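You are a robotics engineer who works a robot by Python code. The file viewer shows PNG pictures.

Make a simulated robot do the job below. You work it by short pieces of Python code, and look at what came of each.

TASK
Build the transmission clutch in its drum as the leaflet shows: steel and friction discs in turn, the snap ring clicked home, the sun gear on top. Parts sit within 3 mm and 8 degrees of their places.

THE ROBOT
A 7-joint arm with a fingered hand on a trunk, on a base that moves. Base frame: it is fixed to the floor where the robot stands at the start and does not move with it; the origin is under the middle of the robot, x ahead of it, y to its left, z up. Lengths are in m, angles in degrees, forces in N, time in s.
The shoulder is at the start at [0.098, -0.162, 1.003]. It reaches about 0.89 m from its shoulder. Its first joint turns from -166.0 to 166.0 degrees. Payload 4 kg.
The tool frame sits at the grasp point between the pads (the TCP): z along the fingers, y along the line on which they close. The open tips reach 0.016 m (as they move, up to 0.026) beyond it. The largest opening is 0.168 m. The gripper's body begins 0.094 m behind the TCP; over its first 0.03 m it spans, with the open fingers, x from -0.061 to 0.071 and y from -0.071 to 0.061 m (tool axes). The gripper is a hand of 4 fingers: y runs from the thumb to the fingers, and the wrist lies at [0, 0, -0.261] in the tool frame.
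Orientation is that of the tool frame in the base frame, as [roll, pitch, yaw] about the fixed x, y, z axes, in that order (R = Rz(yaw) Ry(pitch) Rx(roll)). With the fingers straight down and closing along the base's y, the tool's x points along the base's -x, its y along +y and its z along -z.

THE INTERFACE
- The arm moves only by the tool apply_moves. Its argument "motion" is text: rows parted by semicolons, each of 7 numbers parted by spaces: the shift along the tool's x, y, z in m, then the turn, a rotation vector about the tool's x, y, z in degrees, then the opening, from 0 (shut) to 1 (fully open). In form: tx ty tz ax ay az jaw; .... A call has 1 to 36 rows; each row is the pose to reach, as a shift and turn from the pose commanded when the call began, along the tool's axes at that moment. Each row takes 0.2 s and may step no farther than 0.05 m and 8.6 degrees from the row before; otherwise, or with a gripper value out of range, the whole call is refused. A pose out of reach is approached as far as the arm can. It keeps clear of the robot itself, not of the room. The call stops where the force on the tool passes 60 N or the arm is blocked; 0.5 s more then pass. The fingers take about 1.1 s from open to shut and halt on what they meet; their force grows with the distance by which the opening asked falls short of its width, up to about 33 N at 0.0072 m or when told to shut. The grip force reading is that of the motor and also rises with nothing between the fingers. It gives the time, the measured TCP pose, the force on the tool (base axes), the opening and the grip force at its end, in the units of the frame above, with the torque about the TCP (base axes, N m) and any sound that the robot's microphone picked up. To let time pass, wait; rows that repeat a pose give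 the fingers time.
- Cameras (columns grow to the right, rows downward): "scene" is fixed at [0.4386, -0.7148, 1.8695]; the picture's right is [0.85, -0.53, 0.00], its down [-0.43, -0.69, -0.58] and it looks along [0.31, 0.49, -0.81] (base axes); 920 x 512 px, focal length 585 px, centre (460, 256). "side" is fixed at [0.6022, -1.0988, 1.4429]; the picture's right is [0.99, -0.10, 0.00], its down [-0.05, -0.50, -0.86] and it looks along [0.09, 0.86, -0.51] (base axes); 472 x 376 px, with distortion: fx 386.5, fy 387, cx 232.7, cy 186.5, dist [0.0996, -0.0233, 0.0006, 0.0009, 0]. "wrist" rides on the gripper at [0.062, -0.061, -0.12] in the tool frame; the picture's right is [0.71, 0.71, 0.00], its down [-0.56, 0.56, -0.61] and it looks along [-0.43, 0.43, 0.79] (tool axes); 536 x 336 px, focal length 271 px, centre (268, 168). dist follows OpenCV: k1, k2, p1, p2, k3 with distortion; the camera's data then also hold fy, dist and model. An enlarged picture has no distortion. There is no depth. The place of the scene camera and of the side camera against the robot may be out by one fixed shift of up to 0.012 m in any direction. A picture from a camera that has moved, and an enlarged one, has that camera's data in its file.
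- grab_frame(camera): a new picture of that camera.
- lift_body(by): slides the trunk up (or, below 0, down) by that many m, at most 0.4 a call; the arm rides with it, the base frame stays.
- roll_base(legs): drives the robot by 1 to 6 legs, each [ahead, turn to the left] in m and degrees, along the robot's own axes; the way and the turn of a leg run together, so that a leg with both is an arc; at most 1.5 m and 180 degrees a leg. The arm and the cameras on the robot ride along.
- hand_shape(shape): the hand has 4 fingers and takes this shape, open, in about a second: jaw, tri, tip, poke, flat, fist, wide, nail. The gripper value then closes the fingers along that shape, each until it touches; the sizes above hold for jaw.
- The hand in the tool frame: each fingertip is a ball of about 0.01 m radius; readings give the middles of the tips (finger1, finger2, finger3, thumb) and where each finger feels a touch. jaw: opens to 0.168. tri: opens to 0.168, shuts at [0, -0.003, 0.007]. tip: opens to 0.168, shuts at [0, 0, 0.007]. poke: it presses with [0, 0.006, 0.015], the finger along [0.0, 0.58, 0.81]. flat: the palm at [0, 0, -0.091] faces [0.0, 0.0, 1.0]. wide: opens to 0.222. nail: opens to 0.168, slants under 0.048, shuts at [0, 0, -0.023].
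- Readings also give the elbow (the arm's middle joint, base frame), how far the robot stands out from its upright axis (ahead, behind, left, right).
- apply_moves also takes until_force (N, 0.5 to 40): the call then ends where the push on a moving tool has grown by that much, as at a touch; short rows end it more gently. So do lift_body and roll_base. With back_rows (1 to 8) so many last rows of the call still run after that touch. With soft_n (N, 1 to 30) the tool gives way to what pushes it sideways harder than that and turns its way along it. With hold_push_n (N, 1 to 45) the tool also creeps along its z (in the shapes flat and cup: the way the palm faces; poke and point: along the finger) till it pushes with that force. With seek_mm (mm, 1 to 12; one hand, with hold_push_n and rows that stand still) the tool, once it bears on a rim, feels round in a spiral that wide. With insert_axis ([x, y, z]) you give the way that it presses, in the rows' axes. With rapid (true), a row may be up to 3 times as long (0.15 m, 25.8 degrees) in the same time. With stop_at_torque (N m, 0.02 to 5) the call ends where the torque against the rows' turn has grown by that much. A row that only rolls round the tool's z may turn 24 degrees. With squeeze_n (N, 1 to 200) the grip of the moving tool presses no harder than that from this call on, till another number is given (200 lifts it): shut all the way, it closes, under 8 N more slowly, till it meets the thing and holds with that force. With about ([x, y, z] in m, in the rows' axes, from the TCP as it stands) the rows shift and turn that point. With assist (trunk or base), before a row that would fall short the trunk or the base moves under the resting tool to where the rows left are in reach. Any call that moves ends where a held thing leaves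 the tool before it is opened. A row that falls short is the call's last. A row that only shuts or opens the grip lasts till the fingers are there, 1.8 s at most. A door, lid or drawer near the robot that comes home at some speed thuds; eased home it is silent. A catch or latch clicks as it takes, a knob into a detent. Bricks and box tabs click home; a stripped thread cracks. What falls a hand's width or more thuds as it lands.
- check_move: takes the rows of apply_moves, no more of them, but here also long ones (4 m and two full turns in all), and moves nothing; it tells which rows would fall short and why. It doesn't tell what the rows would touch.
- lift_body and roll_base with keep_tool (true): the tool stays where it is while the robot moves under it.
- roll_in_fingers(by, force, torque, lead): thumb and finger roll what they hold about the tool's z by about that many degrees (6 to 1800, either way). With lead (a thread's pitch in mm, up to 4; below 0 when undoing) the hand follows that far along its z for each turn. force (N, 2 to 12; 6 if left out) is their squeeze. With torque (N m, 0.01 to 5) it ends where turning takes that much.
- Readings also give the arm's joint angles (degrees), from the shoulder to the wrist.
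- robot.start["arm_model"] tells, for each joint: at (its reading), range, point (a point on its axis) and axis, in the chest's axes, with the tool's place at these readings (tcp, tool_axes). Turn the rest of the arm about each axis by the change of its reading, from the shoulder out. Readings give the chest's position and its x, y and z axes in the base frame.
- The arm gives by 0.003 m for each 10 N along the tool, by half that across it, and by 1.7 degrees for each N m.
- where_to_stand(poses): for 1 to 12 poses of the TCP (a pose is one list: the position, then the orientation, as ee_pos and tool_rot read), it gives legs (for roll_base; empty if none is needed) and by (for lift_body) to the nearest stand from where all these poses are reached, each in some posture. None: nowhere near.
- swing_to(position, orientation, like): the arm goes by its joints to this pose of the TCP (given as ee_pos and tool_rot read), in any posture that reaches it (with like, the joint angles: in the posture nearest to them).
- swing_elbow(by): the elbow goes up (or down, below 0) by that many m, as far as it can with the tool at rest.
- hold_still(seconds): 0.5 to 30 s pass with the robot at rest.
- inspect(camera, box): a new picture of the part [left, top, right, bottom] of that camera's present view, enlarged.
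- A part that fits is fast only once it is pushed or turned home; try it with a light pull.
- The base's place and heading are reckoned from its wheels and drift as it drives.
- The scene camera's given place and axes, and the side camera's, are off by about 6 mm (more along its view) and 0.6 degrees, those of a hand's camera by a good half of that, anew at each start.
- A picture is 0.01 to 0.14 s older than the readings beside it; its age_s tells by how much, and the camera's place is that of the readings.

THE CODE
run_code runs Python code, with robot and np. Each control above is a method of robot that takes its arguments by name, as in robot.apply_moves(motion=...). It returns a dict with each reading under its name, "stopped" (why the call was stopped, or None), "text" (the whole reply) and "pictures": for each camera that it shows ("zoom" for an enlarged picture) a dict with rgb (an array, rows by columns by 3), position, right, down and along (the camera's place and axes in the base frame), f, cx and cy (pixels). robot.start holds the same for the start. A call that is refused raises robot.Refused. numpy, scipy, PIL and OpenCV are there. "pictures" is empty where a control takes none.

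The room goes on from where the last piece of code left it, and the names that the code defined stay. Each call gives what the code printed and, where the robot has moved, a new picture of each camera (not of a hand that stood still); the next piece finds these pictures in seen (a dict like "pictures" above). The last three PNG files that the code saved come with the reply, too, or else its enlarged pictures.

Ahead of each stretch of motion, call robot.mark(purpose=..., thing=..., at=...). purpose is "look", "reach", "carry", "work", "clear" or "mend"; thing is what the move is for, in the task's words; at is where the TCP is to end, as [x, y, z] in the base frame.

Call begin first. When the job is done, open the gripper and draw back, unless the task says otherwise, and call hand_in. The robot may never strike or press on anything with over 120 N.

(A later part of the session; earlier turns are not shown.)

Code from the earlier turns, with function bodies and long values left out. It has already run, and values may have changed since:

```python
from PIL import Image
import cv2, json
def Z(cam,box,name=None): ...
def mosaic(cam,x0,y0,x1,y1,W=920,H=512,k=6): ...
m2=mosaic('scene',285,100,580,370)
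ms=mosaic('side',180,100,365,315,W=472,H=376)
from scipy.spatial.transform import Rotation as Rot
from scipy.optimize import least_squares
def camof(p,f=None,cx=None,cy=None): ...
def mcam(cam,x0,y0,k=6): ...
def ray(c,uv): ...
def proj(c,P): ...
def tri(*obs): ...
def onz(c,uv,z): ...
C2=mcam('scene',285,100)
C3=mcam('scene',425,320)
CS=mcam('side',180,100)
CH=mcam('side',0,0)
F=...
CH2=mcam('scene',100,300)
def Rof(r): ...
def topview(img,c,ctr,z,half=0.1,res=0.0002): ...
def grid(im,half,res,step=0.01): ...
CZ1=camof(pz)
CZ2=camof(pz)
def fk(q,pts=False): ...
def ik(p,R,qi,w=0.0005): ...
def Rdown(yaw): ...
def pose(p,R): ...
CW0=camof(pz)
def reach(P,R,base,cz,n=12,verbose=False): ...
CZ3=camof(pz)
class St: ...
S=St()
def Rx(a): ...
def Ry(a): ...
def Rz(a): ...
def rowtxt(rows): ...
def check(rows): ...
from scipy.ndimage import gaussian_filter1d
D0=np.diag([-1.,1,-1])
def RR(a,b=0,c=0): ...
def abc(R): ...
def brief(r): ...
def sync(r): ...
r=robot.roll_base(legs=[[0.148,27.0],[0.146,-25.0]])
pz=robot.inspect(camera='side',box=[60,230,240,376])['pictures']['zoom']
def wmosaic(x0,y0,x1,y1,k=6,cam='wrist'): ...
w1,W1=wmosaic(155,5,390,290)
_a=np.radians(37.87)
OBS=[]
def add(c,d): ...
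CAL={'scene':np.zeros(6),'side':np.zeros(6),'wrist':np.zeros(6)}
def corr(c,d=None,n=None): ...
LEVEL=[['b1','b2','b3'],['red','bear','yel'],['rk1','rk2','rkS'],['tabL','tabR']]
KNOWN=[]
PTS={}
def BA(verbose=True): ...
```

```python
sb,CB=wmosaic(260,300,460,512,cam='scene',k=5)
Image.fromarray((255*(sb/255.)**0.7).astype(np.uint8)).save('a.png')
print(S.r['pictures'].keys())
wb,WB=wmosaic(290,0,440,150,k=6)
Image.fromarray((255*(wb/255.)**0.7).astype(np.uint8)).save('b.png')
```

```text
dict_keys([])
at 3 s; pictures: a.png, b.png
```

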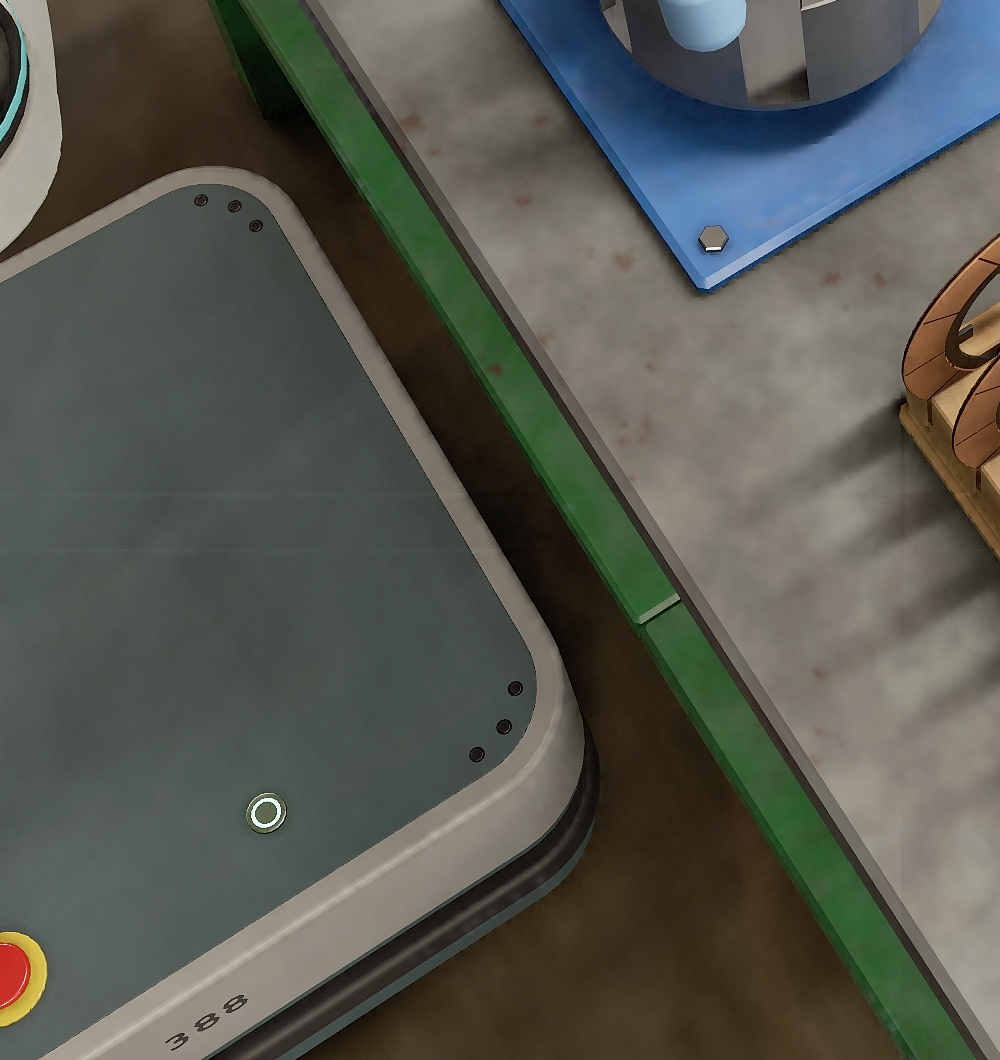

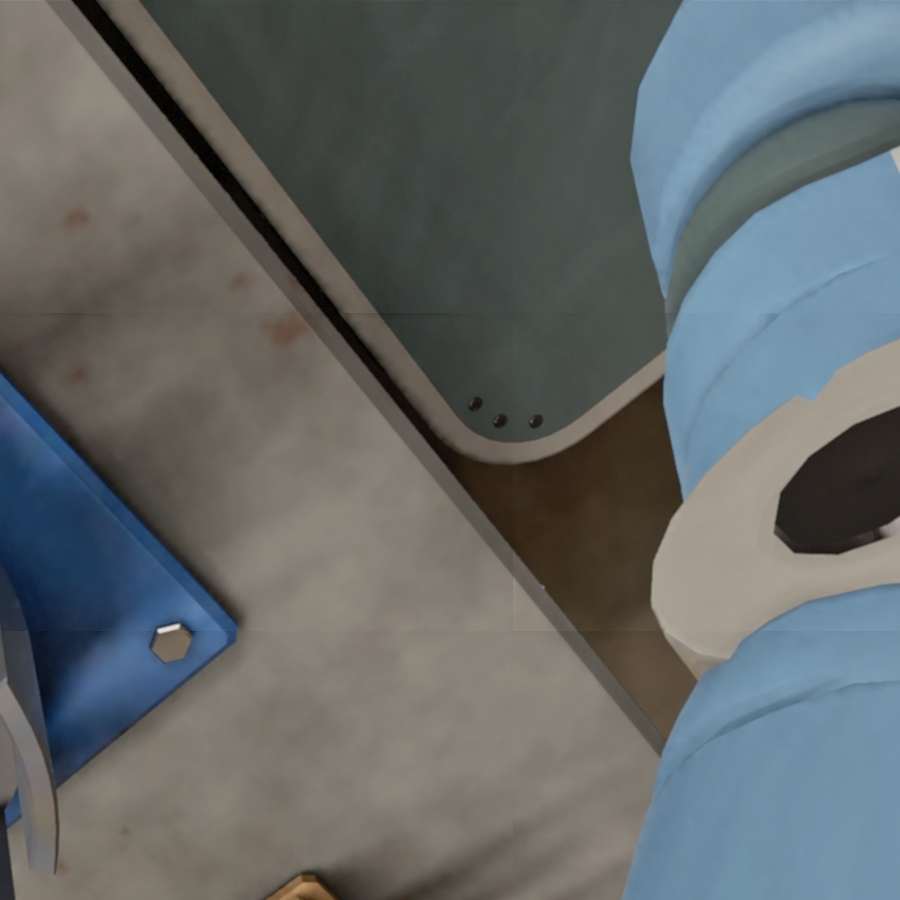

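```python
CZ1['cam']='side';CZ2['cam']='scene';CZ3['cam']='scene'
print('screw',tri((corr(CB),(234,206)),(corr(WB),(500,421))))
Pb=tri((corr(CB),(234,206)),(corr(WB),(500,421)))[0]
zb=Pb[2]
print('screw2',onz(corr(CB),(504,727),zb))
print('base top edge',onz(corr(CB),(420,430),zb-0.005),onz(corr(CB),(520,590),zb-0.005), onz(corr(WB),(250,200),zb-0.005))
for z in (0.22,0.25,0.28,0.31): print(z,'shelf',onz(corr(CB),(640,625),z),onz(corr(CB),(430,295),z),onz(corr(CB),(880,1015),z))
print('bumper',[onz(corr(CB),(599,770),z) for z in (0.08,0.12,0.16)])
```

```text
screw (array([0.4978, 0.2656, 0.2358]), array([0.0018, 0.0018]))
screw2 [ 0.4914 -0.1144  0.2358]
base top edge [0.5294 0.0727 0.2308] [ 0.535  -0.0469  0.2308] [0.5384 0.058  0.2308]
0.22 shelf [ 0.5843 -0.0981  0.22  ] [0.574  0.1547 0.22  ] [ 0.5912 -0.3537  0.22  ]
0.25 shelf [ 0.5818 -0.1093  0.25  ] [0.5717 0.1389 0.25  ] [ 0.5886 -0.3602  0.25  ]
0.28 shelf [ 0.5793 -0.1205  0.28  ] [0.5693 0.1232 0.28  ] [ 0.5859 -0.3667  0.28  ]
0.31 shelf [ 0.5768 -0.1316  0.31  ] [0.567  0.1074 0.31  ] [ 0.5833 -0.3732  0.31  ]
bumper [array([ 0.5324, -0.1118,  0.08  ]), array([ 0.5305, -0.1252,  0.12  ]), array([ 0.5286, -0.1386,  0.16  ])]
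at 3 s; pictures: none, as the robot has not moved
```

```python
robot.mark(purpose='reach',thing='piston',at=[0.63,-0.181,1.122])
r=robot.roll_base(legs=[[0.02,0.3]]); brief(r); sync(r); print(r['chest position'],r['chest axes'])
def plan(wps,v=0.045,w=8.0,blend=0.03,jr=0.25,ease=True,start=None):
    """wps: list of [x,y,z,a,b,c,j]; returns rows (p,R,j)"""
    a0=abc(S.R) if start is None else start[3:6]
    first=np.r_[S.p,a0,S.j] if start is None else np.array(start,float)
    W=[first]+[np.array(x,float) for x in wps]
    W[0]=W[0].copy(); W[0][3]+=360*np.round((W[1][3]-W[0][3])/360)
    W=np.array(W)
    def cost(A,B):
        ang=np.degrees(np.linalg.norm(Rot.from_matrix(RR(*A[3:6]).T@RR(*B[3:6])).as_rotvec()))
        return max(np.linalg.norm(A[:3]-B[:3])/v,ang/w,abs(A[6]-B[6])/jr)
    def seg(A,B):
        T=np.linspace(0,1,11); return sum(cost(A+(B-A)*T[i],A+(B-A)*T[i+1]) for i in range(10))
    L=np.r_[0,np.cumsum([max(seg(W[i],W[i+1]),1e-6) for i in range(len(W)-1)])]
    N=max(int(L[-1]*20),20); t=np.linspace(0,L[-1],N)
    X=np.stack([np.interp(t,L,W[:,k]) for k in range(7)],1)
    if blend>0 and len(W)>2:
        sg=blend/v*(N/L[-1])*0.5; pad=int(4*sg)+2; pad=min(pad,N-1)
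        Xp=np.r_[2*X[0]-X[pad:0:-1],X,2*X[-1]-X[-2:-pad-2:-1]]
        X=gaussian_filter1d(Xp,sg,axis=0,mode='nearest')[pad:-pad]; X[0]=W[0]; X[-1]=W[-1]
    c=np.r_[0,np.cumsum([cost(X[i],X[i+1]) for i in range(N-1)])]
    tot=c[-1]
    if ease and tot>1.2:
        n=int(np.ceil(tot+1.0)); st=np.ones(n); st[0]=st[-1]=0.5
        if n>=8:
            n=int(np.ceil(tot+1.8)); st=np.ones(n); st[0]=st[-1]=0.35; st[1]=st[-2]=0.75
    else:
        n=max(1,int(np.ceil(tot-1e-6))); st=np.ones(n)
    s=np.cumsum(st)/st.sum()*tot
    Y=np.stack([np.interp(s,c,X[:,k]) for k in range(7)],1); Y[-1]=W[-1]
    return [(y[:3],RR(*y[3:6]),float(np.clip(y[6],0,1))) for y in Y]
def go(rows,quiet=False,**kw):
    r=robot.apply_moves(motion=rowtxt(rows),**kw)
    S.r=r
    if r['stopped'] or any(k in kw for k in ('hold_push_n','soft_n','seek_mm')): sync(r); S.j=rows[-1][2]
    else: S.p,S.R,S.j=np.array(rows[-1][0],float),rows[-1][1],rows[-1][2]
    S.log.append((S.p.copy(),S.j,{k:v for k,v in r.items() if k!='pictures'}))
    if not quiet: brief(r)
    if 'short' in r['text'] or 'sound' in r['text']: print('TEXT:',r['text'])
    return r
for tilt in (3,5,7):
  rows=plan([[0.85,0.0,1.08,0,0,0,0.6],[1.05,0.11,0.96,0,0,-tilt,0.3],[1.093,0.117,0.92,0,0,-tilt,0.3],[1.095,0.117,0.85,0,0,-tilt,0.3]])
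  print(tilt,len(rows),check(rows))
```

```text
clock 4.4 | ee_pos [0.6321, -0.1783, 1.122] | tool_rot [180.0, 0.1, -178.0] | wrist_force [0.0, 0.2, 0.0] | ft_torque [0.03, 0.01, 0.03] | gripper_width 0.1681 | grip_force 0.0 | joint angles [76.9, -37.7, -10.9, 100.9, -58.7, 90.0, -70.5] | robot x, y, heading [0.3039, 0.0715, 1.9] | stopped None
[0.3014, 0.0722, 1.0832] [[0.9994, 0.0343, 0.0003], [-0.0343, 0.9994, 0.0001], [-0.0003, -0.0001, 1.0]]
3 17 would fall short: row 15 (row 15: the arm can't take that pose from this posture; short by 0.012 m and 0.0 degrees; another posture of the arm reaches the last pose; with assist the robot looks for a place from which the rows are in reach)
fingertips at the last pose, as now bent (base frame): [[1.002, 0.117, 0.838], [1.095, 0.21, 0.843], [1.188, 0.117, 0.847], [1.095, 0.024, 0.843]]
5 17 every row is in reach
fingertips at the last pose, as now bent (base frame): [[1.002, 0.117, 0.835], [1.095, 0.21, 0.843], [1.188, 0.117, 0.851], [1.095, 0.024, 0.843]]
7 17 every row is in reach
fingertips at the last pose, as now bent (base frame): [[1.003, 0.117, 0.831], [1.095, 0.21, 0.843], [1.187, 0.117, 0.854], [1.095, 0.024, 0.843]]
at 4 s; pictures: scene, wrist, side
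```

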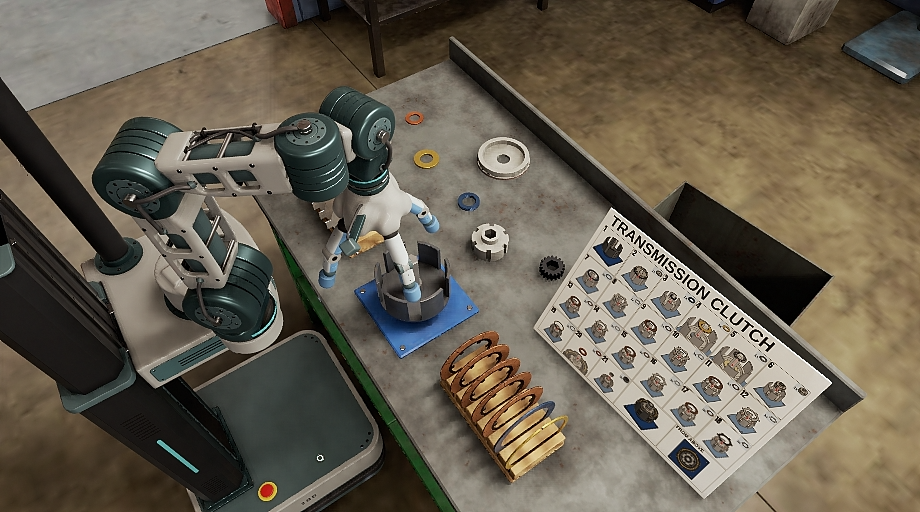

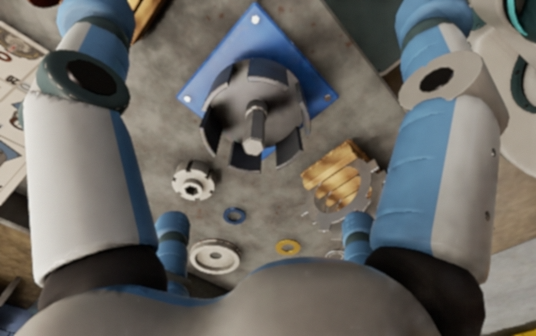

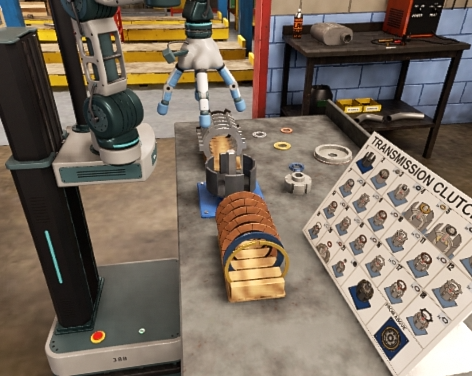

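```python
w2,W2=wmosaic(165,0,390,285)
robot.mark(purpose='reach',thing='piston',at=[1.085,0.115,0.93])
Rp=Ry(-5)@RR(45); ap=abc(Rp); print(ap)
rows=plan([[0.85,-0.03,1.08,20,0,0,0.7],[1.03,0.09,0.99,*ap,0.4],[1.085,0.115,0.93,*ap,0.33]],blend=0.06)
print(len(rows),check(rows))
r=go(rows); print(r['fingertips'],r['chest position'],r['elbow'])
w3,W3=wmosaic(150,0,390,260)
Image.fromarray(w2).save('a.png');Image.fromarray(w3).save('b.png')
```

```text
[44.8908 -3.5333 -3.54  ]
15 every row is in reach
fingertips at the last pose, as now bent (base frame): [[1.019, 0.049, 0.917], [1.02, 0.18, 0.917], [1.151, 0.18, 0.928], [1.151, 0.049, 0.928]]
clock 8.0 | ee_pos [1.0832, 0.1149, 0.9286] | tool_rot [-176.7, 3.6, -134.9] | wrist_force [-0.2, 0.1, 0.8] | ft_torque [-0.01, -0.02, -0.03] | gripper_width 0.0541 | grip_force 0.0 | joint angles [3.2, -6.0, 61.2, 33.6, 1.3, 80.3, -131.6] | robot x, y, heading [0.3038, 0.0716, 1.9] | stopped None
  extra {"joints allow a turn about the tool's z of": [330.0, -40.0]}
[[0.0297, 0.0003, 0.0037], [0.0004, 0.0291, 0.0042], [-0.0291, 0.0, 0.0046], [0.0003, -0.0322, 0.0045]] [0.3014, 0.0721, 1.0831] [0.7752, 0.0902, 1.1765]
at 8 s; pictures: scene, wrist, side, a.png, b.png
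```

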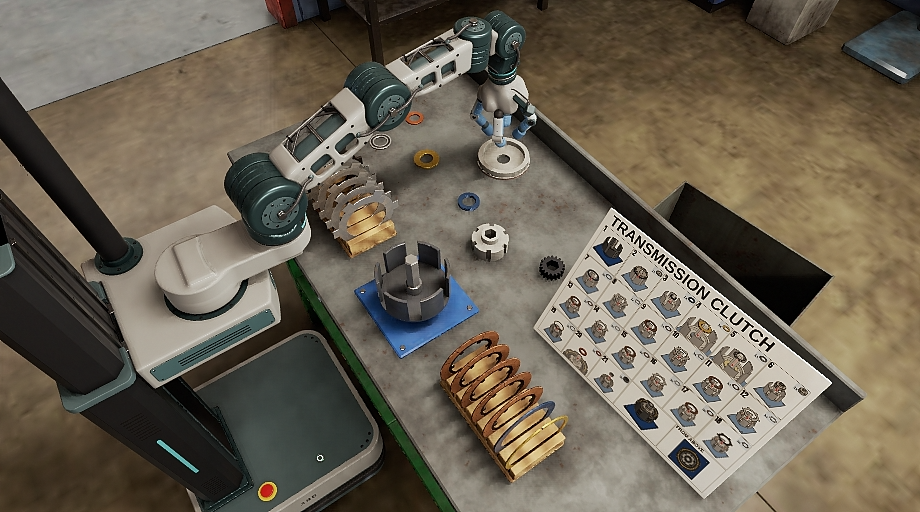

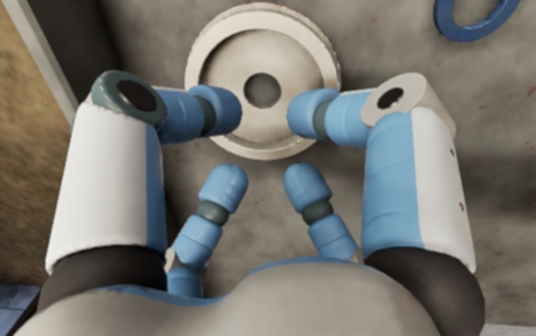

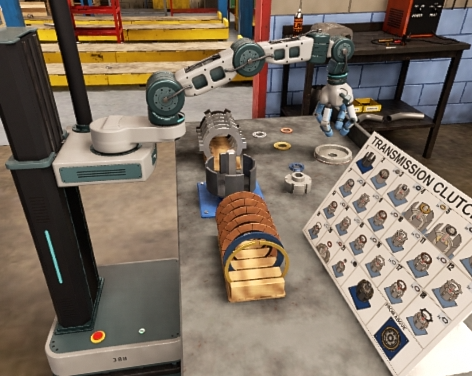

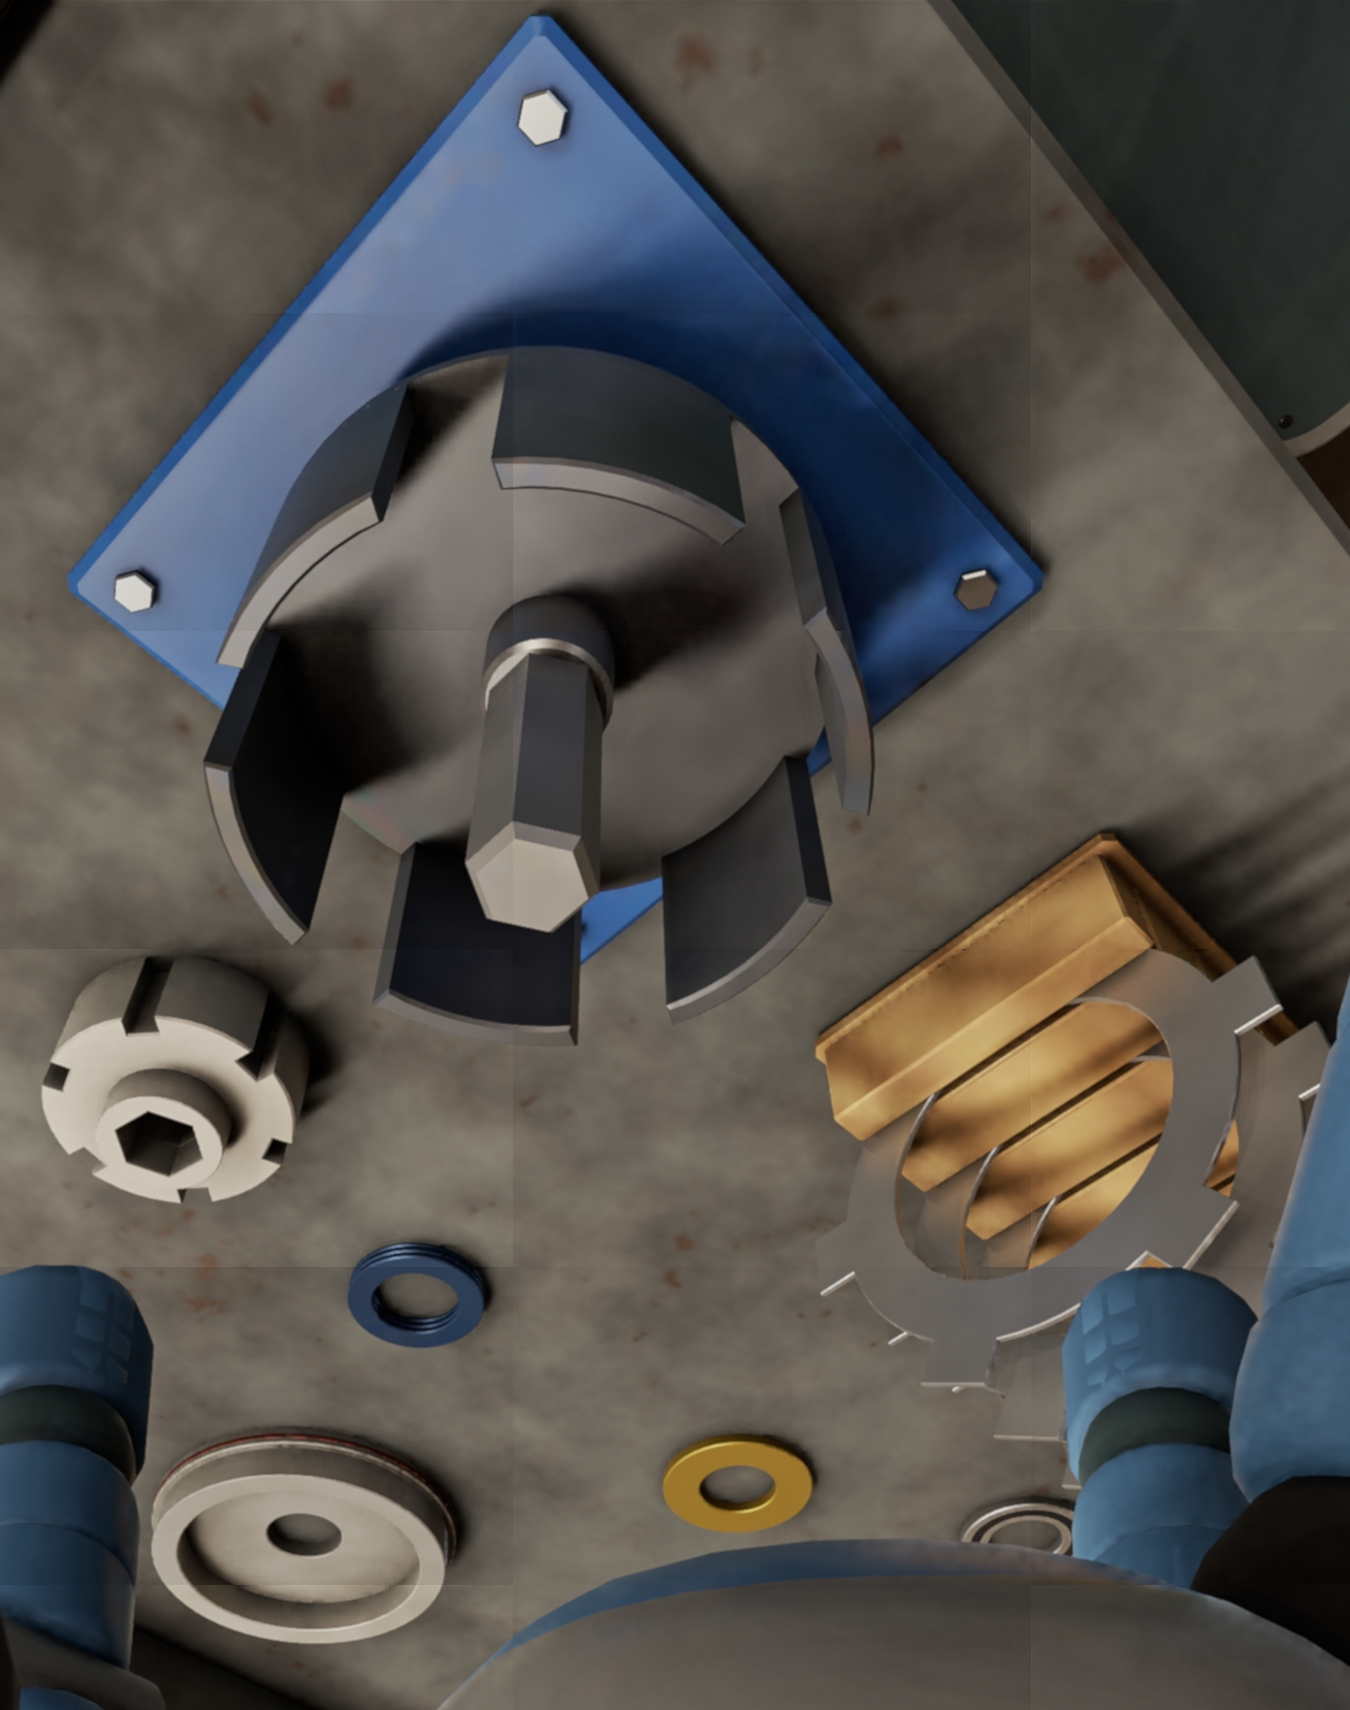

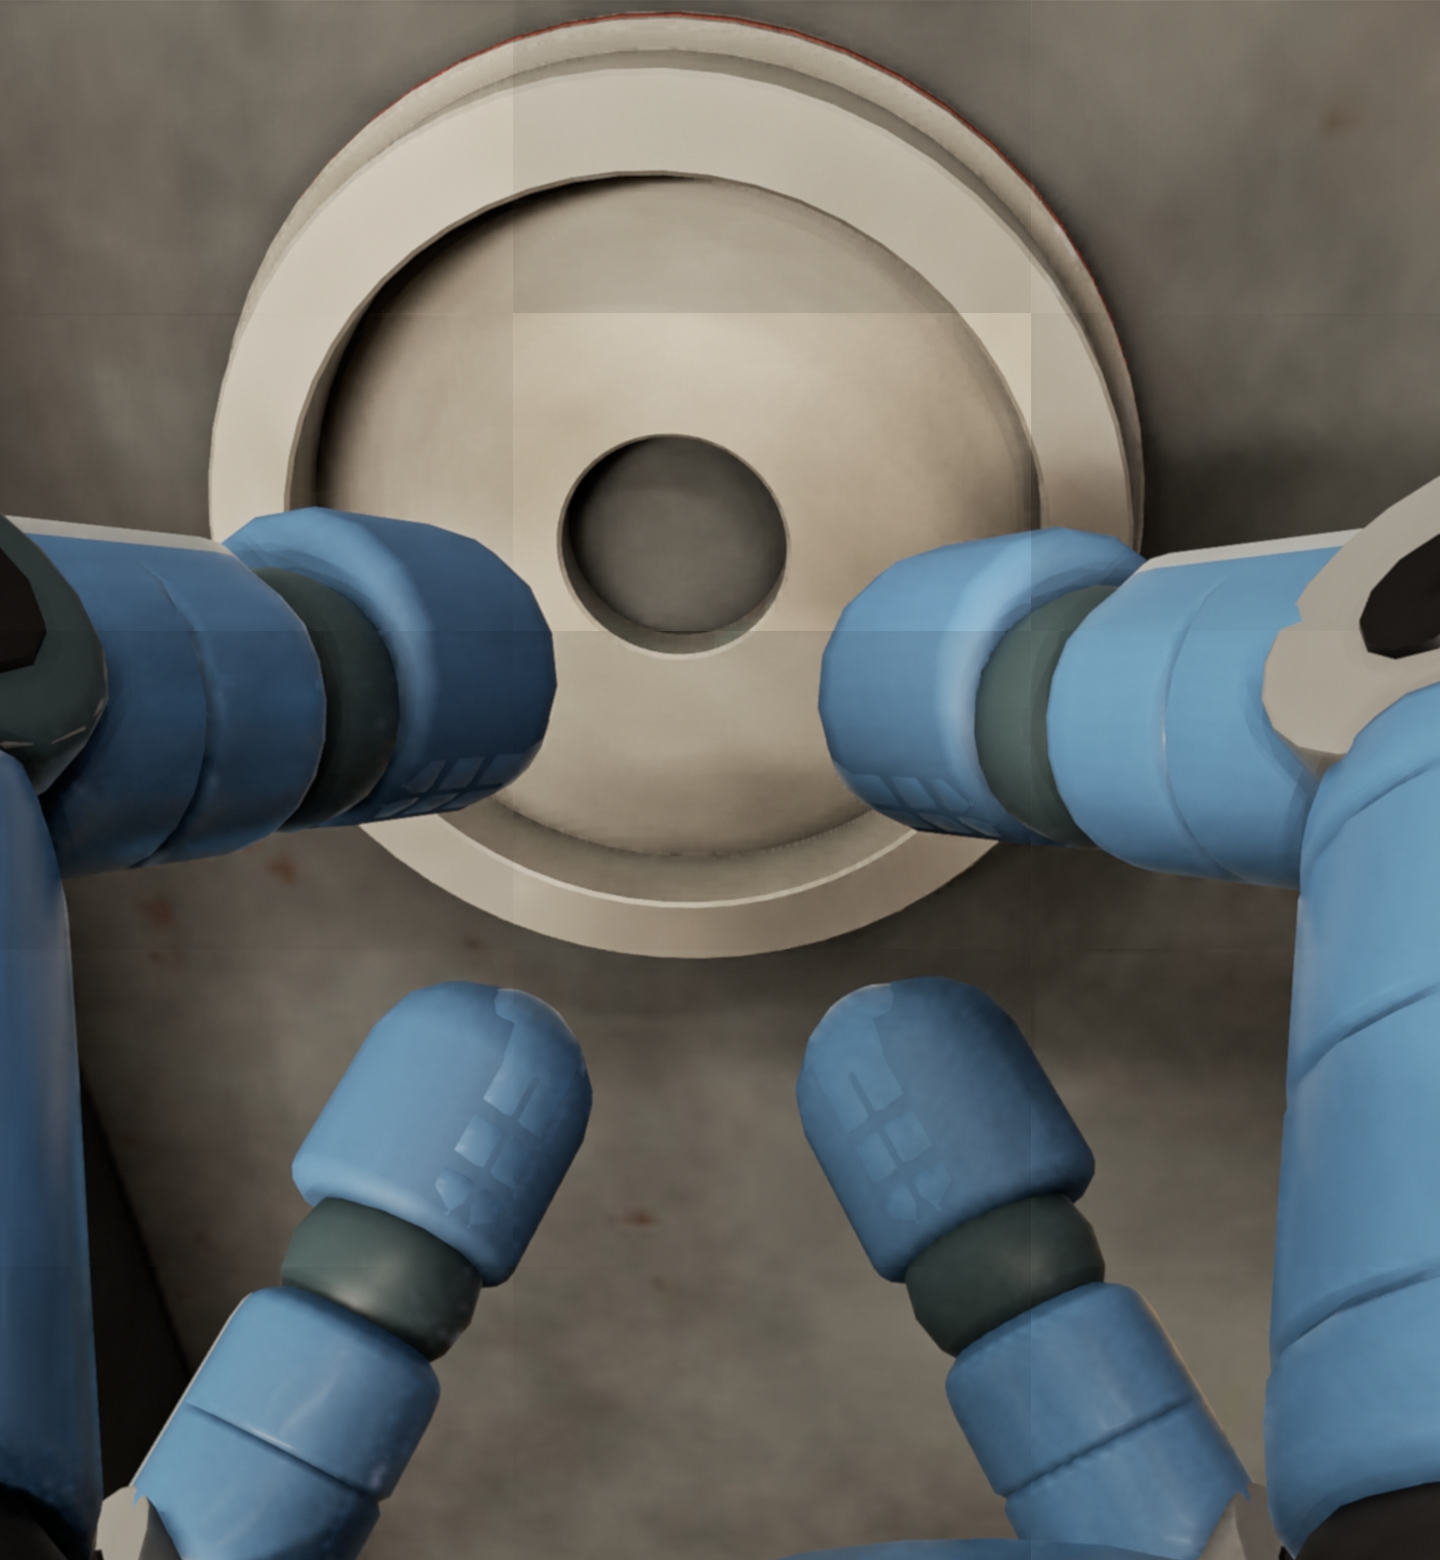

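```python
from scipy.ndimage import map_coordinates, gaussian_filter
def prep(img,s=1.2): return np.stack([gaussian_filter(img[...,k].astype(np.float32),s) for k in range(3)],-1)
def edges(G,uv,nrm,k,thr=2.0):
    t=np.arange(-k-2,k+2.01,0.5)
    X=uv[:,0,None]+nrm[:,0,None]*t-0.5;Y=uv[:,1,None]+nrm[:,1,None]*t-0.5
    V=np.stack([map_coordinates(G[...,i],[Y,X],order=1,mode='nearest') for i in range(3)],-1)
    g=np.linalg.norm(V[:,4:]-V[:,:-4],axis=2)/2/1.732; tt=t[2:-2]
    i=np.argmax(g*np.exp(-0.25*(tt/k)**2),1); n=np.arange(len(uv))
    ok=(g[n,i]>thr)&(i>1)&(i<len(tt)-2)&(uv[:,0]>3)&(uv[:,1]>3)&(uv[:,0]<G.shape[1]-3)&(uv[:,1]<G.shape[0]-3)
    return uv+nrm*tt[i][:,None],ok
def fitmodel(views,model,x0,ks=(12,6,3),prior=None,thr=2.0,ret=False):
    """views: list of (G,cam,mask fn or None); model(x,i)->(P,T) 3D edge points, tangents"""
    x=np.array(x0,float)
    for k in ks:
        data=[]
        for i,(G,c) in enumerate(views):
            P,T=model(x,i);uv=proj(c,P);d=proj(c,P+T*1e-4)-uv;d/=np.linalg.norm(d,axis=1)[:,None]+1e-12
            n=np.c_[-d[:,1],d[:,0]];e,ok=edges(G,uv,n,k,thr);data.append((e,n,ok))
        def f(x):
            res=[((proj(c,model(x,i)[0])-e)*n).sum(1)[ok] for i,((G,c),(e,n,ok)) in enumerate(zip(views,data))]
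            if prior is not None: res.append(prior(x))
            return np.concatenate(res)
        s=least_squares(f,x,loss='cauchy',f_scale=max(k/5,0.8),x_scale='jac');x=s.x
    print('fit',x,'n',len(s.fun),'inl',int((abs(s.fun)<1.5).sum()),'med',np.median(abs(s.fun)).round(2))
    return x
def circ(ctr,r,R=np.eye(3),a0=0,a1=360,n=120):
    t=np.radians(np.linspace(a0,a1,n,endpoint=False));U=np.c_[np.cos(t),np.sin(t),0*t];T=np.c_[-np.sin(t),np.cos(t),0*t]
    return np.array(ctr)+r*U@R.T,T@R.T
def cat(*L): return np.vstack([l[0] for l in L]),np.vstack([l[1] for l in L])
def draw(img,c,P,col=(0,255,0),rad=1):
    im=img.copy()
    for u,v in proj(c,P):
        if abs(u)<1e4 and abs(v)<1e4: cv2.circle(im,(int(round((u-.5)*8)),int(round((v-.5)*8))),rad*8,col,-1,cv2.LINE_AA,3)
    return im
def save(im,name,mx=1000):
    s=min(1,mx/max(im.shape[:2])); Image.fromarray(im).resize((int(im.shape[1]*s),int(im.shape[0]*s)),Image.LANCZOS).save(name)
def ringobs(img,c,uv0,z,r,ks=(25,10,4)):
    cc=corr(c);P=onz(cc,uv0,z)
    x=fitmodel([(prep(img),cc)],lambda x,i:circ([x[0],x[1],z],x[2]),[P[0],P[1],r],ks=ks)
    return proj(cc,[x[0],x[1],z])[0]-0.5,x
add(W2,{'b2':(542,118),'b1':(976,592),'b3':(134,593),'hex':(531,881),'hub':(159,1144),'blue':(417,1299),'yel':(738,1486),'tabL':(1280,1006),'tabR':(822,1293),'rkS':(836,1117)})
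OBS[:]=[o for o in OBS if o[1]!='pist']
for img,c,uv in [(m2,C2,(1312,331)),(ms,CS,(915,303)),(w2,W2,(299,1554)),(w3,W3,(670,570))]:
    u,x=ringobs(img,c,uv,0.841,0.062,ks=(8,4,3) if c is not W3 else (20,8,4)); print(u); add(c,{'pist':u})
    if c is W3: save(draw(img,corr(c),circ([x[0],x[1],0.841],x[2])[0],rad=2),'a.png',700)
s=BA()
```

```text
fit [1.0974 0.1177 0.0629] n 119 inl 119 med 0.04
[1311.9985  328.8598]
fit [1.0959 0.1089 0.0627] n 120 inl 120 med 0.44
[914.1524 309.8891]
fit [1.0966 0.1179 0.063 ] n 120 inl 119 med 0.38
[ 298.5769 1563.098 ]
fit [1.097  0.1191 0.0633] n 76 inl 50 med 0.9
[663.9233 583.0676]
b1 [ 0.6239 -0.0435  0.8299] +- [0.0022 0.0024 0.0041]
b2 [ 0.6298 -0.2041  0.8299] +- [0.0024 0.0026 0.0041]
b3 [ 0.7902 -0.1982  0.8299] +- [0.0025 0.0026 0.0041]
bear [0.8691 0.3433 0.8209] +- [0.0022 0.003  0.0046]
blue [0.9485 0.05   0.8242] +- [0.0024 0.0024 0.0045]
gap [ 0.7216 -0.5083  0.9578] +- [0.003  0.0037 0.0039]
hex [ 0.7075 -0.1211  0.9703] +- [0.0021 0.0024 0.0038]
hub [ 0.918  -0.0837  0.8637] +- [0.0024 0.0025 0.0042]
leaf [ 0.8758 -0.3027  0.8202] +- [0.0028 0.0031 0.0044]
pist [1.0968 0.1196 0.8378] +- [0.0025 0.0022 0.0046]
red [0.9873 0.3745 0.8209] +- [0.0025 0.0031 0.0046]
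rk1 [ 0.667  -0.5254  0.8615] +- [0.003  0.0037 0.0041]
rk2 [ 0.7761 -0.5225  0.8616] +- [0.0031 0.0037 0.0041]
rkS [0.7557 0.0561 0.8615] +- [0.002  0.0024 0.0041]
tabL [0.6224 0.0649 0.911 ] +- [0.0019 0.0024 0.004 ]
tabR [0.7783 0.0703 0.9109] +- [0.002  0.0023 0.004 ]
yel [0.9372 0.2264 0.8209] +- [0.0023 0.0026 0.0046]
cost 14.974429152029426 160 {'scene': array([ 0.0071,  0.006 , -0.0054,  0.0029, -0.0012,  0.0028]), 'side': array([ 0.009 ,  0.0032, -0.0102,  0.0013,  0.0014,  0.0026]), 'wrist': array([ 0.0005, -0.0005, -0.0013, -0.003 ,  0.001 , -0.0007])} sd he [0.0025 0.0026 0.0028 0.0032 0.003  0.0033]
at 8 s; pictures: a.png
```

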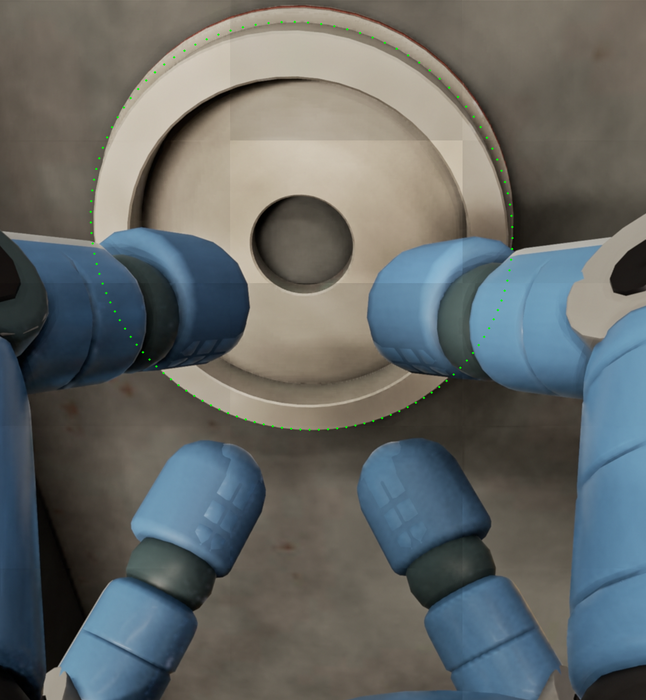

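```python
GW3,GW2,GM2,GMS=prep(w3),prep(w2),prep(m2),prep(ms)
x=fitmodel([(GW3,corr(W3))],lambda x,i:cat(circ([x[0],x[1],0.838],x[2]),circ([x[0],x[1],0.838],x[3])),[1.0968,0.1205,0.062,0.051],ks=(8,5,3))
u=proj(corr(W3),[x[0],x[1],0.838])[0]-0.5
OBS[:]=[o for o in OBS if not(o[1]=='pist' and o[0] is W3)]; add(W3,{'pist':u})
for img,c,uv in [(m2,C2,(1311,353)),(ms,CS,(911,331)),(w2,W2,(304,1534)),(w3,W3,(674,550))]:
    u,x=ringobs(img,c,uv,0.825,0.0165,ks=(5,3,3) if c is not W3 else (8,4,3)); add(c,{'phole':u})
s=BA(False); print(PTS['pist'],PTS['phole'],PTS['yel'],PTS['hex'])
P=PTS['pist']; save(draw(w3,corr(W3),cat(circ(P,0.062),circ(P,0.051),circ(PTS['phole'],0.0165))[0],rad=2),'a.png',700)
hs,HS=wmosaic(300,75,365,170,cam='side'); save(hs,'b.png')
```

```text
fit [1.0968 0.1205 0.0632 0.0522] n 158 inl 154 med 0.25
fit [1.0955 0.1187 0.0164] n 120 inl 120 med 0.0
fit [1.0958 0.1166 0.0162] n 120 inl 120 med 0.5
fit [1.0956 0.1184 0.0161] n 120 inl 120 med 0.04
fit [1.0968 0.1199 0.0164] n 120 inl 114 med 0.48
cost 15.524093402645322 168 {'scene': array([ 0.0063,  0.0058, -0.0051,  0.0032, -0.0012,  0.0025]), 'side': array([ 0.0087,  0.0031, -0.0104,  0.0015,  0.0012,  0.0021]), 'wrist': array([ 0.0009, -0.0006, -0.0013, -0.0031,  0.0016, -0.0008])} sd he [0.0025 0.0026 0.0028 0.0032 0.003  0.0033]
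[1.0965 0.1204 0.8377] [1.0964 0.1203 0.8237] [0.9368 0.2271 0.8208] [ 0.7071 -0.1207  0.9703]
at 8 s; pictures: a.png, b.png
```

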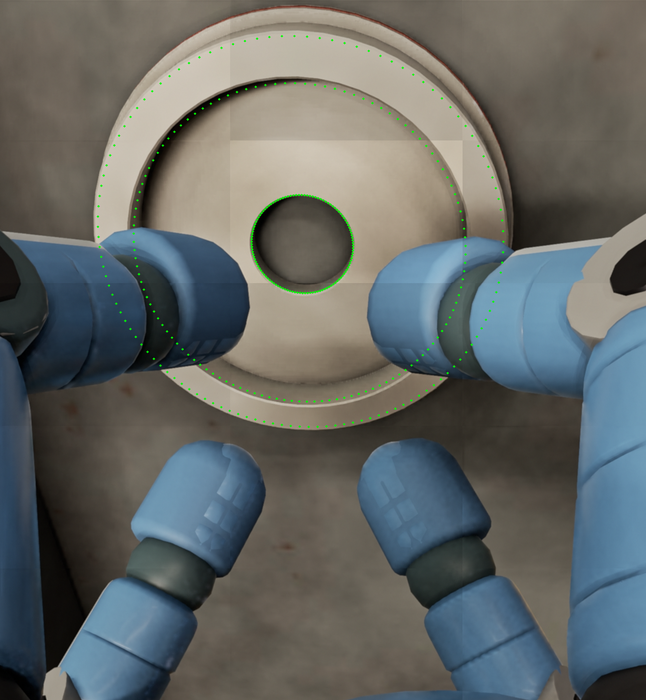

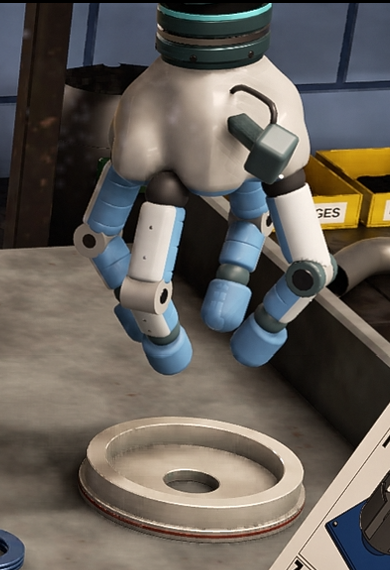

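```python
def tipsinfo(r):
    print('  tips',r['fingertips'],{k:v for k,v in r.items() if 'touch' in k or 'feel' in k})
dp=S.p-np.array(S.r['ee_pos'])
tgt=np.array([1.0962,0.1204,0.852])+dp
rows=plan([[tgt[0],tgt[1],0.89,*ap,0.37],[*tgt,*ap,0.37]],v=0.03)
rows2=[(tgt-[0,0,0.003*k],Rp,0.37) for k in range(1,8)]
print(check(rows+rows2))
robot.mark(purpose='reach',thing='piston',at=[1.096,0.120,0.84])
r=go(rows); tipsinfo(r)
r=go(rows2,until_force=3); tipsinfo(r); print(r['text'])
```

```text
every row is in reach
fingertips at the last pose, as now bent (base frame): [[1.076, 0.099, 0.826], [1.077, 0.141, 0.826], [1.119, 0.141, 0.83], [1.12, 0.097, 0.83]]
clock 9.5 | ee_pos [1.0992, 0.1228, 0.8564] | tool_rot [-176.2, 3.7, -134.5] | wrist_force [0.6, 2.3, 8.3] | ft_torque [-0.27, 0.0, -0.06] | gripper_width 0.0613 | grip_force 0.1 | joint angles [1.3, -4.5, 72.0, 27.9, 2.0, 74.8, -132.1] | robot x, y, heading [0.3039, 0.0716, 1.9] | stopped None
  extra {'touch': [[0.0438, 0.0003, 0.0125], None, None, [0.0058, -0.0414, 0.0174]], "joints allow a turn about the tool's z of": [310.0, -40.0]}
  tips [[0.0358, -0.0002, 0.006], [0.0001, 0.0411, 0.0072], [-0.04, -0.0006, 0.0063], [0.0008, -0.0389, 0.0059]] {'touch': [[0.0438, 0.0003, 0.0125], None, None, [0.0058, -0.0414, 0.0174]]}
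clock 10.4 | ee_pos [1.099, 0.1215, 0.8565] | tool_rot [-176.2, 3.6, -134.6] | wrist_force [1.6, 2.2, 3.3] | ft_torque [-0.11, 0.03, -0.01] | gripper_width 0.0633 | grip_force 0.0 | joint angles [1.1, -4.3, 72.2, 27.3, 2.2, 75.3, -132.4] | robot x, y, heading [0.3039, 0.0716, 1.8] | stopped stopped in row 2: the force on the tool changed by as much as was asked; the commanded pose now lies on the row's line, as far along as the tool got
  extra {'touch': [[0.0502, 0.0006, 0.0121], None, None, [0.0059, -0.0449, 0.018]], "joints allow a turn about the tool's z of": [310.0, -40.0], 'stopped in row 2': "the force on the tool changed by as much as was asked; the commanded pose now lies on the row's line, as far along as the tool got"}
  tips [[0.042, -0.0007, 0.0064], [0.0001, 0.0411, 0.0072], [-0.04, -0.0006, 0.0063], [-0.0007, -0.0424, 0.0079]] {'touch': [[0.0502, 0.0006, 0.0121], None, None, [0.0059, -0.0449, 0.018]]}
clock: 10.4
ee_pos: [1.099, 0.1215, 0.8565]
tool_rot: [-176.2, 3.6, -134.6]
wrist_force: [1.6, 2.2, 3.3]
ft_torque: [-0.11, 0.03, -0.01]
gripper_width: 0.0633
grip_force: 0.0
shape: jaw
fingertips: [[0.042, -0.0007, 0.0064], [0.0001, 0.0411, 0.0072], [-0.04, -0.0006, 0.0063], [-0.0007, -0.0424, 0.0079]]
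touch: [[0.0502, 0.0006, 0.0121], -, -, [0.0059, -0.0449, 0.018]]
joint angles: [1.1, -4.3, 72.2, 27.3, 2.2, 75.3, -132.4]
elbow: [0.7873, 0.1031, 1.1279]
joints allow a turn about the tool's z of: [310.0, -40.0]
trunk travel left (down, up): [-0.567, 0.023]
robot x, y, heading: [0.3039, 0.0716, 1.8]
stands out: [0.863, 0.262, 0.267, 0.267]
chest position: [0.3015, 0.0723, 1.0829]
chest axes: [[0.9994, 0.0338, 0.0002], [-0.0338, 0.9994, 0.0], [-0.0002, 0.0, 1.0]]
stopped in row 2: the force on the tool changed by as much as was asked; the commanded pose now lies on the row's line, as far along as the tool got
at 11 s; pictures: scene, wrist, side
```

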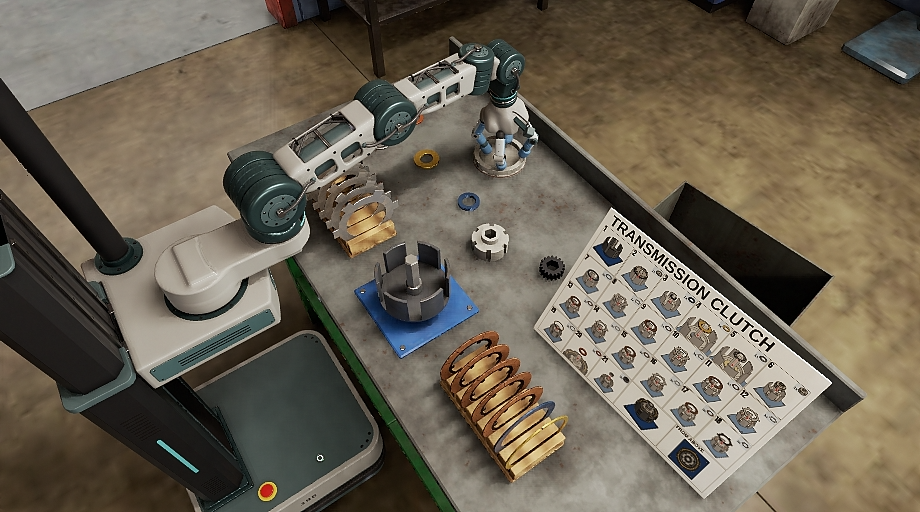

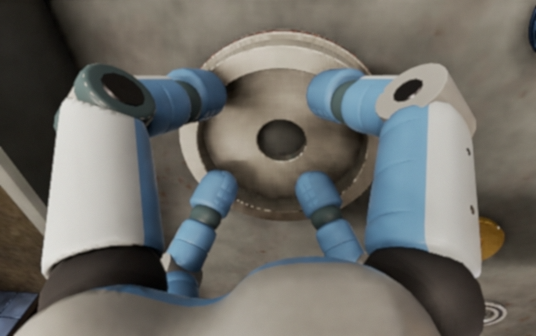

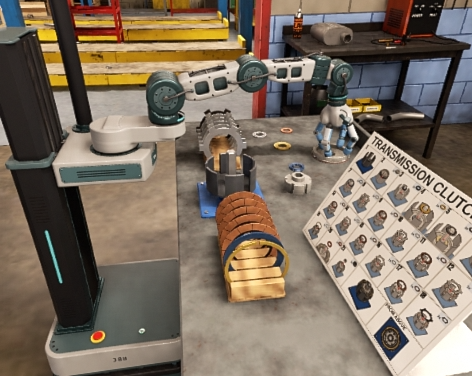

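```python
r=S.r; Rm=Rof(r); pm=np.array(r['ee_pos'])
for t in r['touch']:
    if t is not None:
        P=pm+Rm@np.array(t); print(P,'radius from centre',np.linalg.norm(P[:2]-PTS['pist'][:2]))
print(pm+np.array(r['fingertips'])@Rm.T)
w4,W4=wmosaic(150,20,410,260)
GW4=prep(w4)
x=fitmodel([(GW4,corr(W4))],lambda x,i:circ([x[0],x[1],0.8237],x[2]),[1.0964,0.1203,0.0164],ks=(20,8,3))
x=fitmodel([(GW4,corr(W4))],lambda x,i:cat(circ([x[0],x[1],x[2]],0.063),circ([x[0],x[1],x[2]],0.052)),[x[0],x[1],0.8377],ks=(10,5,3))
im=draw(w4,corr(W4),cat(circ(x,0.063),circ(x,0.052))[0],rad=2)
im=draw(im,corr(W4),pm+np.array(r['fingertips'])@Rm.T,(255,0,0),5)
im=draw(im,corr(W4),pm+np.array([t for t in r['touch'] if t is not None])@Rm.T,(255,255,0),5)
save(im,'a.png',1100)
sm,SM=wmosaic(465,110,545,185,cam='scene'); save(draw(sm,corr(SM),circ(PTS['pist'],0.063)[0]),'b.png')
```

```text
[1.0645 0.0862 0.8413] radius from centre 0.04682400245302455
[1.1283 0.0857 0.8412] radius from centre 0.04711849005267754
[[1.0706 0.0911 0.8475]
 [1.0705 0.1503 0.8466]
 [1.128  0.1495 0.8528]
 [1.1302 0.0922 0.8515]]
fit [1.0931 0.1277 0.0142] n 34 inl 26 med 0.98
fit [1.0935 0.1279 0.8365] n 42 inl 25 med 1.14
at 11 s; pictures: a.png, b.png
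```

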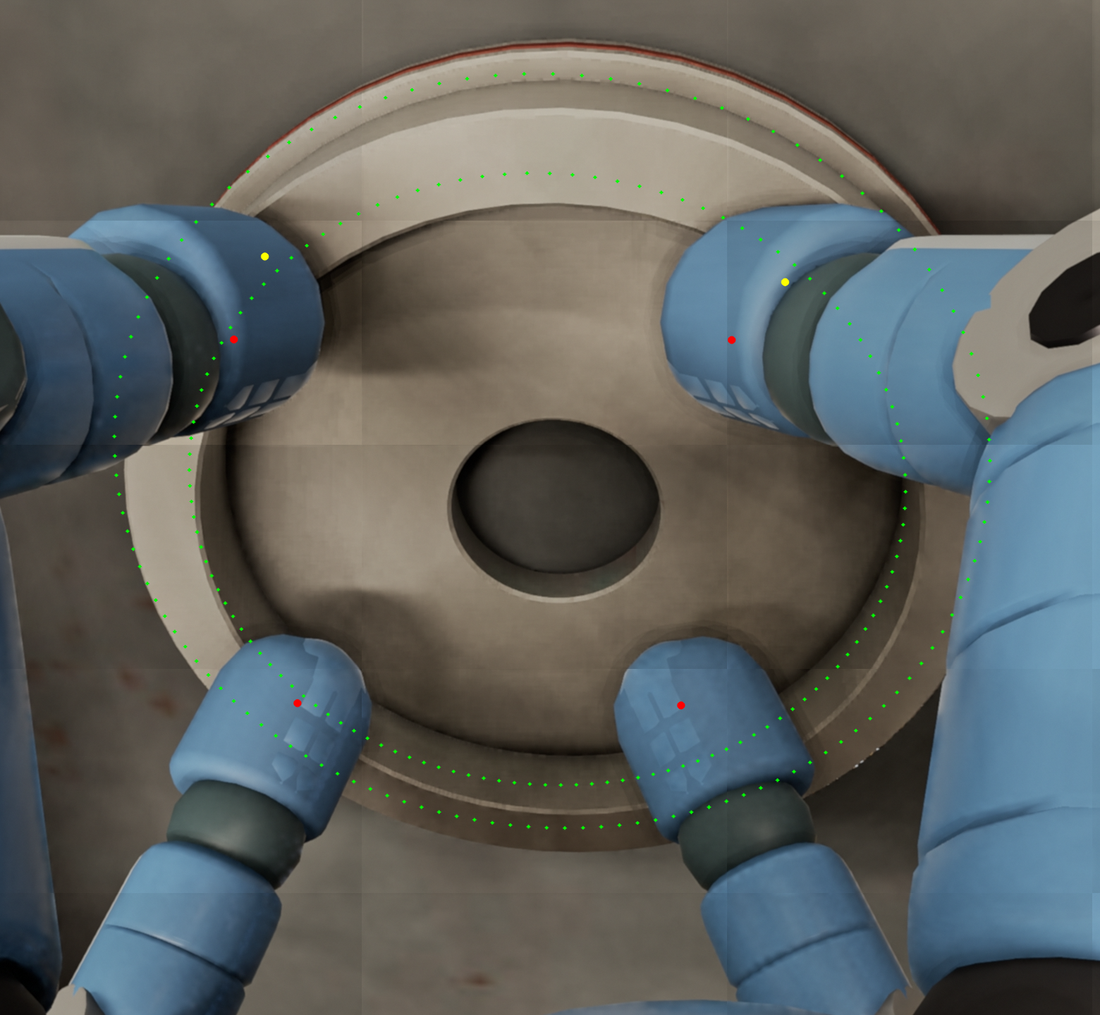

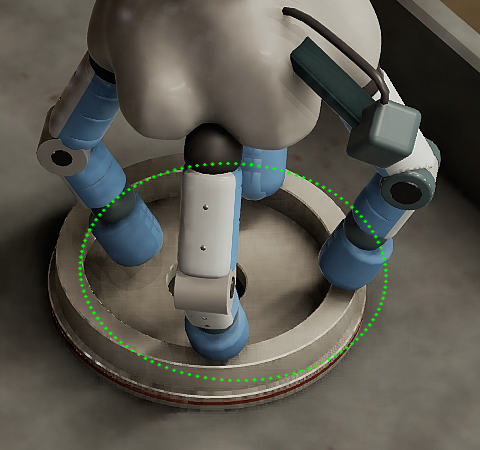

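```python
sd,SD=wmosaic(300,110,365,175,cam='side')
def pistm(x,i):
    R=Rot.from_rotvec([x[3],x[4],0]).as_matrix()
    return cat(circ(x[:3],0.063,R),circ(x[:3],0.052,R),circ(x[:3]-0.014*R[:,2],0.0164,R,n=60))
P=onz(corr(W4),(554*1560/1100,510*1560/1100),0.8237);print(P)
xw=fitmodel([(GW4,corr(W4))],pistm,[P[0],P[1],0.8377,0,0],ks=(15,8,4,3))
xs=fitmodel([(prep(sm),corr(SM))],lambda x,i:pistm(np.r_[x,0.8377,0,0],i),[1.085,0.121],ks=(8,4,3))
im=draw(w4,corr(W4),pistm(xw,0)[0],rad=2); save(im,'a.png',800)
a=draw(draw(sm,corr(SM),pistm(np.r_[xs,0.8377,0,0],0)[0]),corr(SM),pm+np.array(r['fingertips'])@Rm.T,(255,0,0),3)
b=draw(draw(sd,corr(SD),pistm(np.r_[xs,0.8377,0,0],0)[0]),corr(SD),pm+np.array(r['fingertips'])@Rm.T,(255,0,0),3)
Image.fromarray(a).resize((960,900)).save('b.png');Image.fromarray(b).resize((780,780)).save('c.png')
```

```text
[1.0917 0.1312 0.8237]
fit [ 1.0914  0.1308  0.8395 -0.0015  0.0002] n 191 inl 187 med 0.31
fit [1.0844 0.121 ] n 183 inl 86 med 1.69
at 11 s; pictures: a.png, b.png, c.png
```

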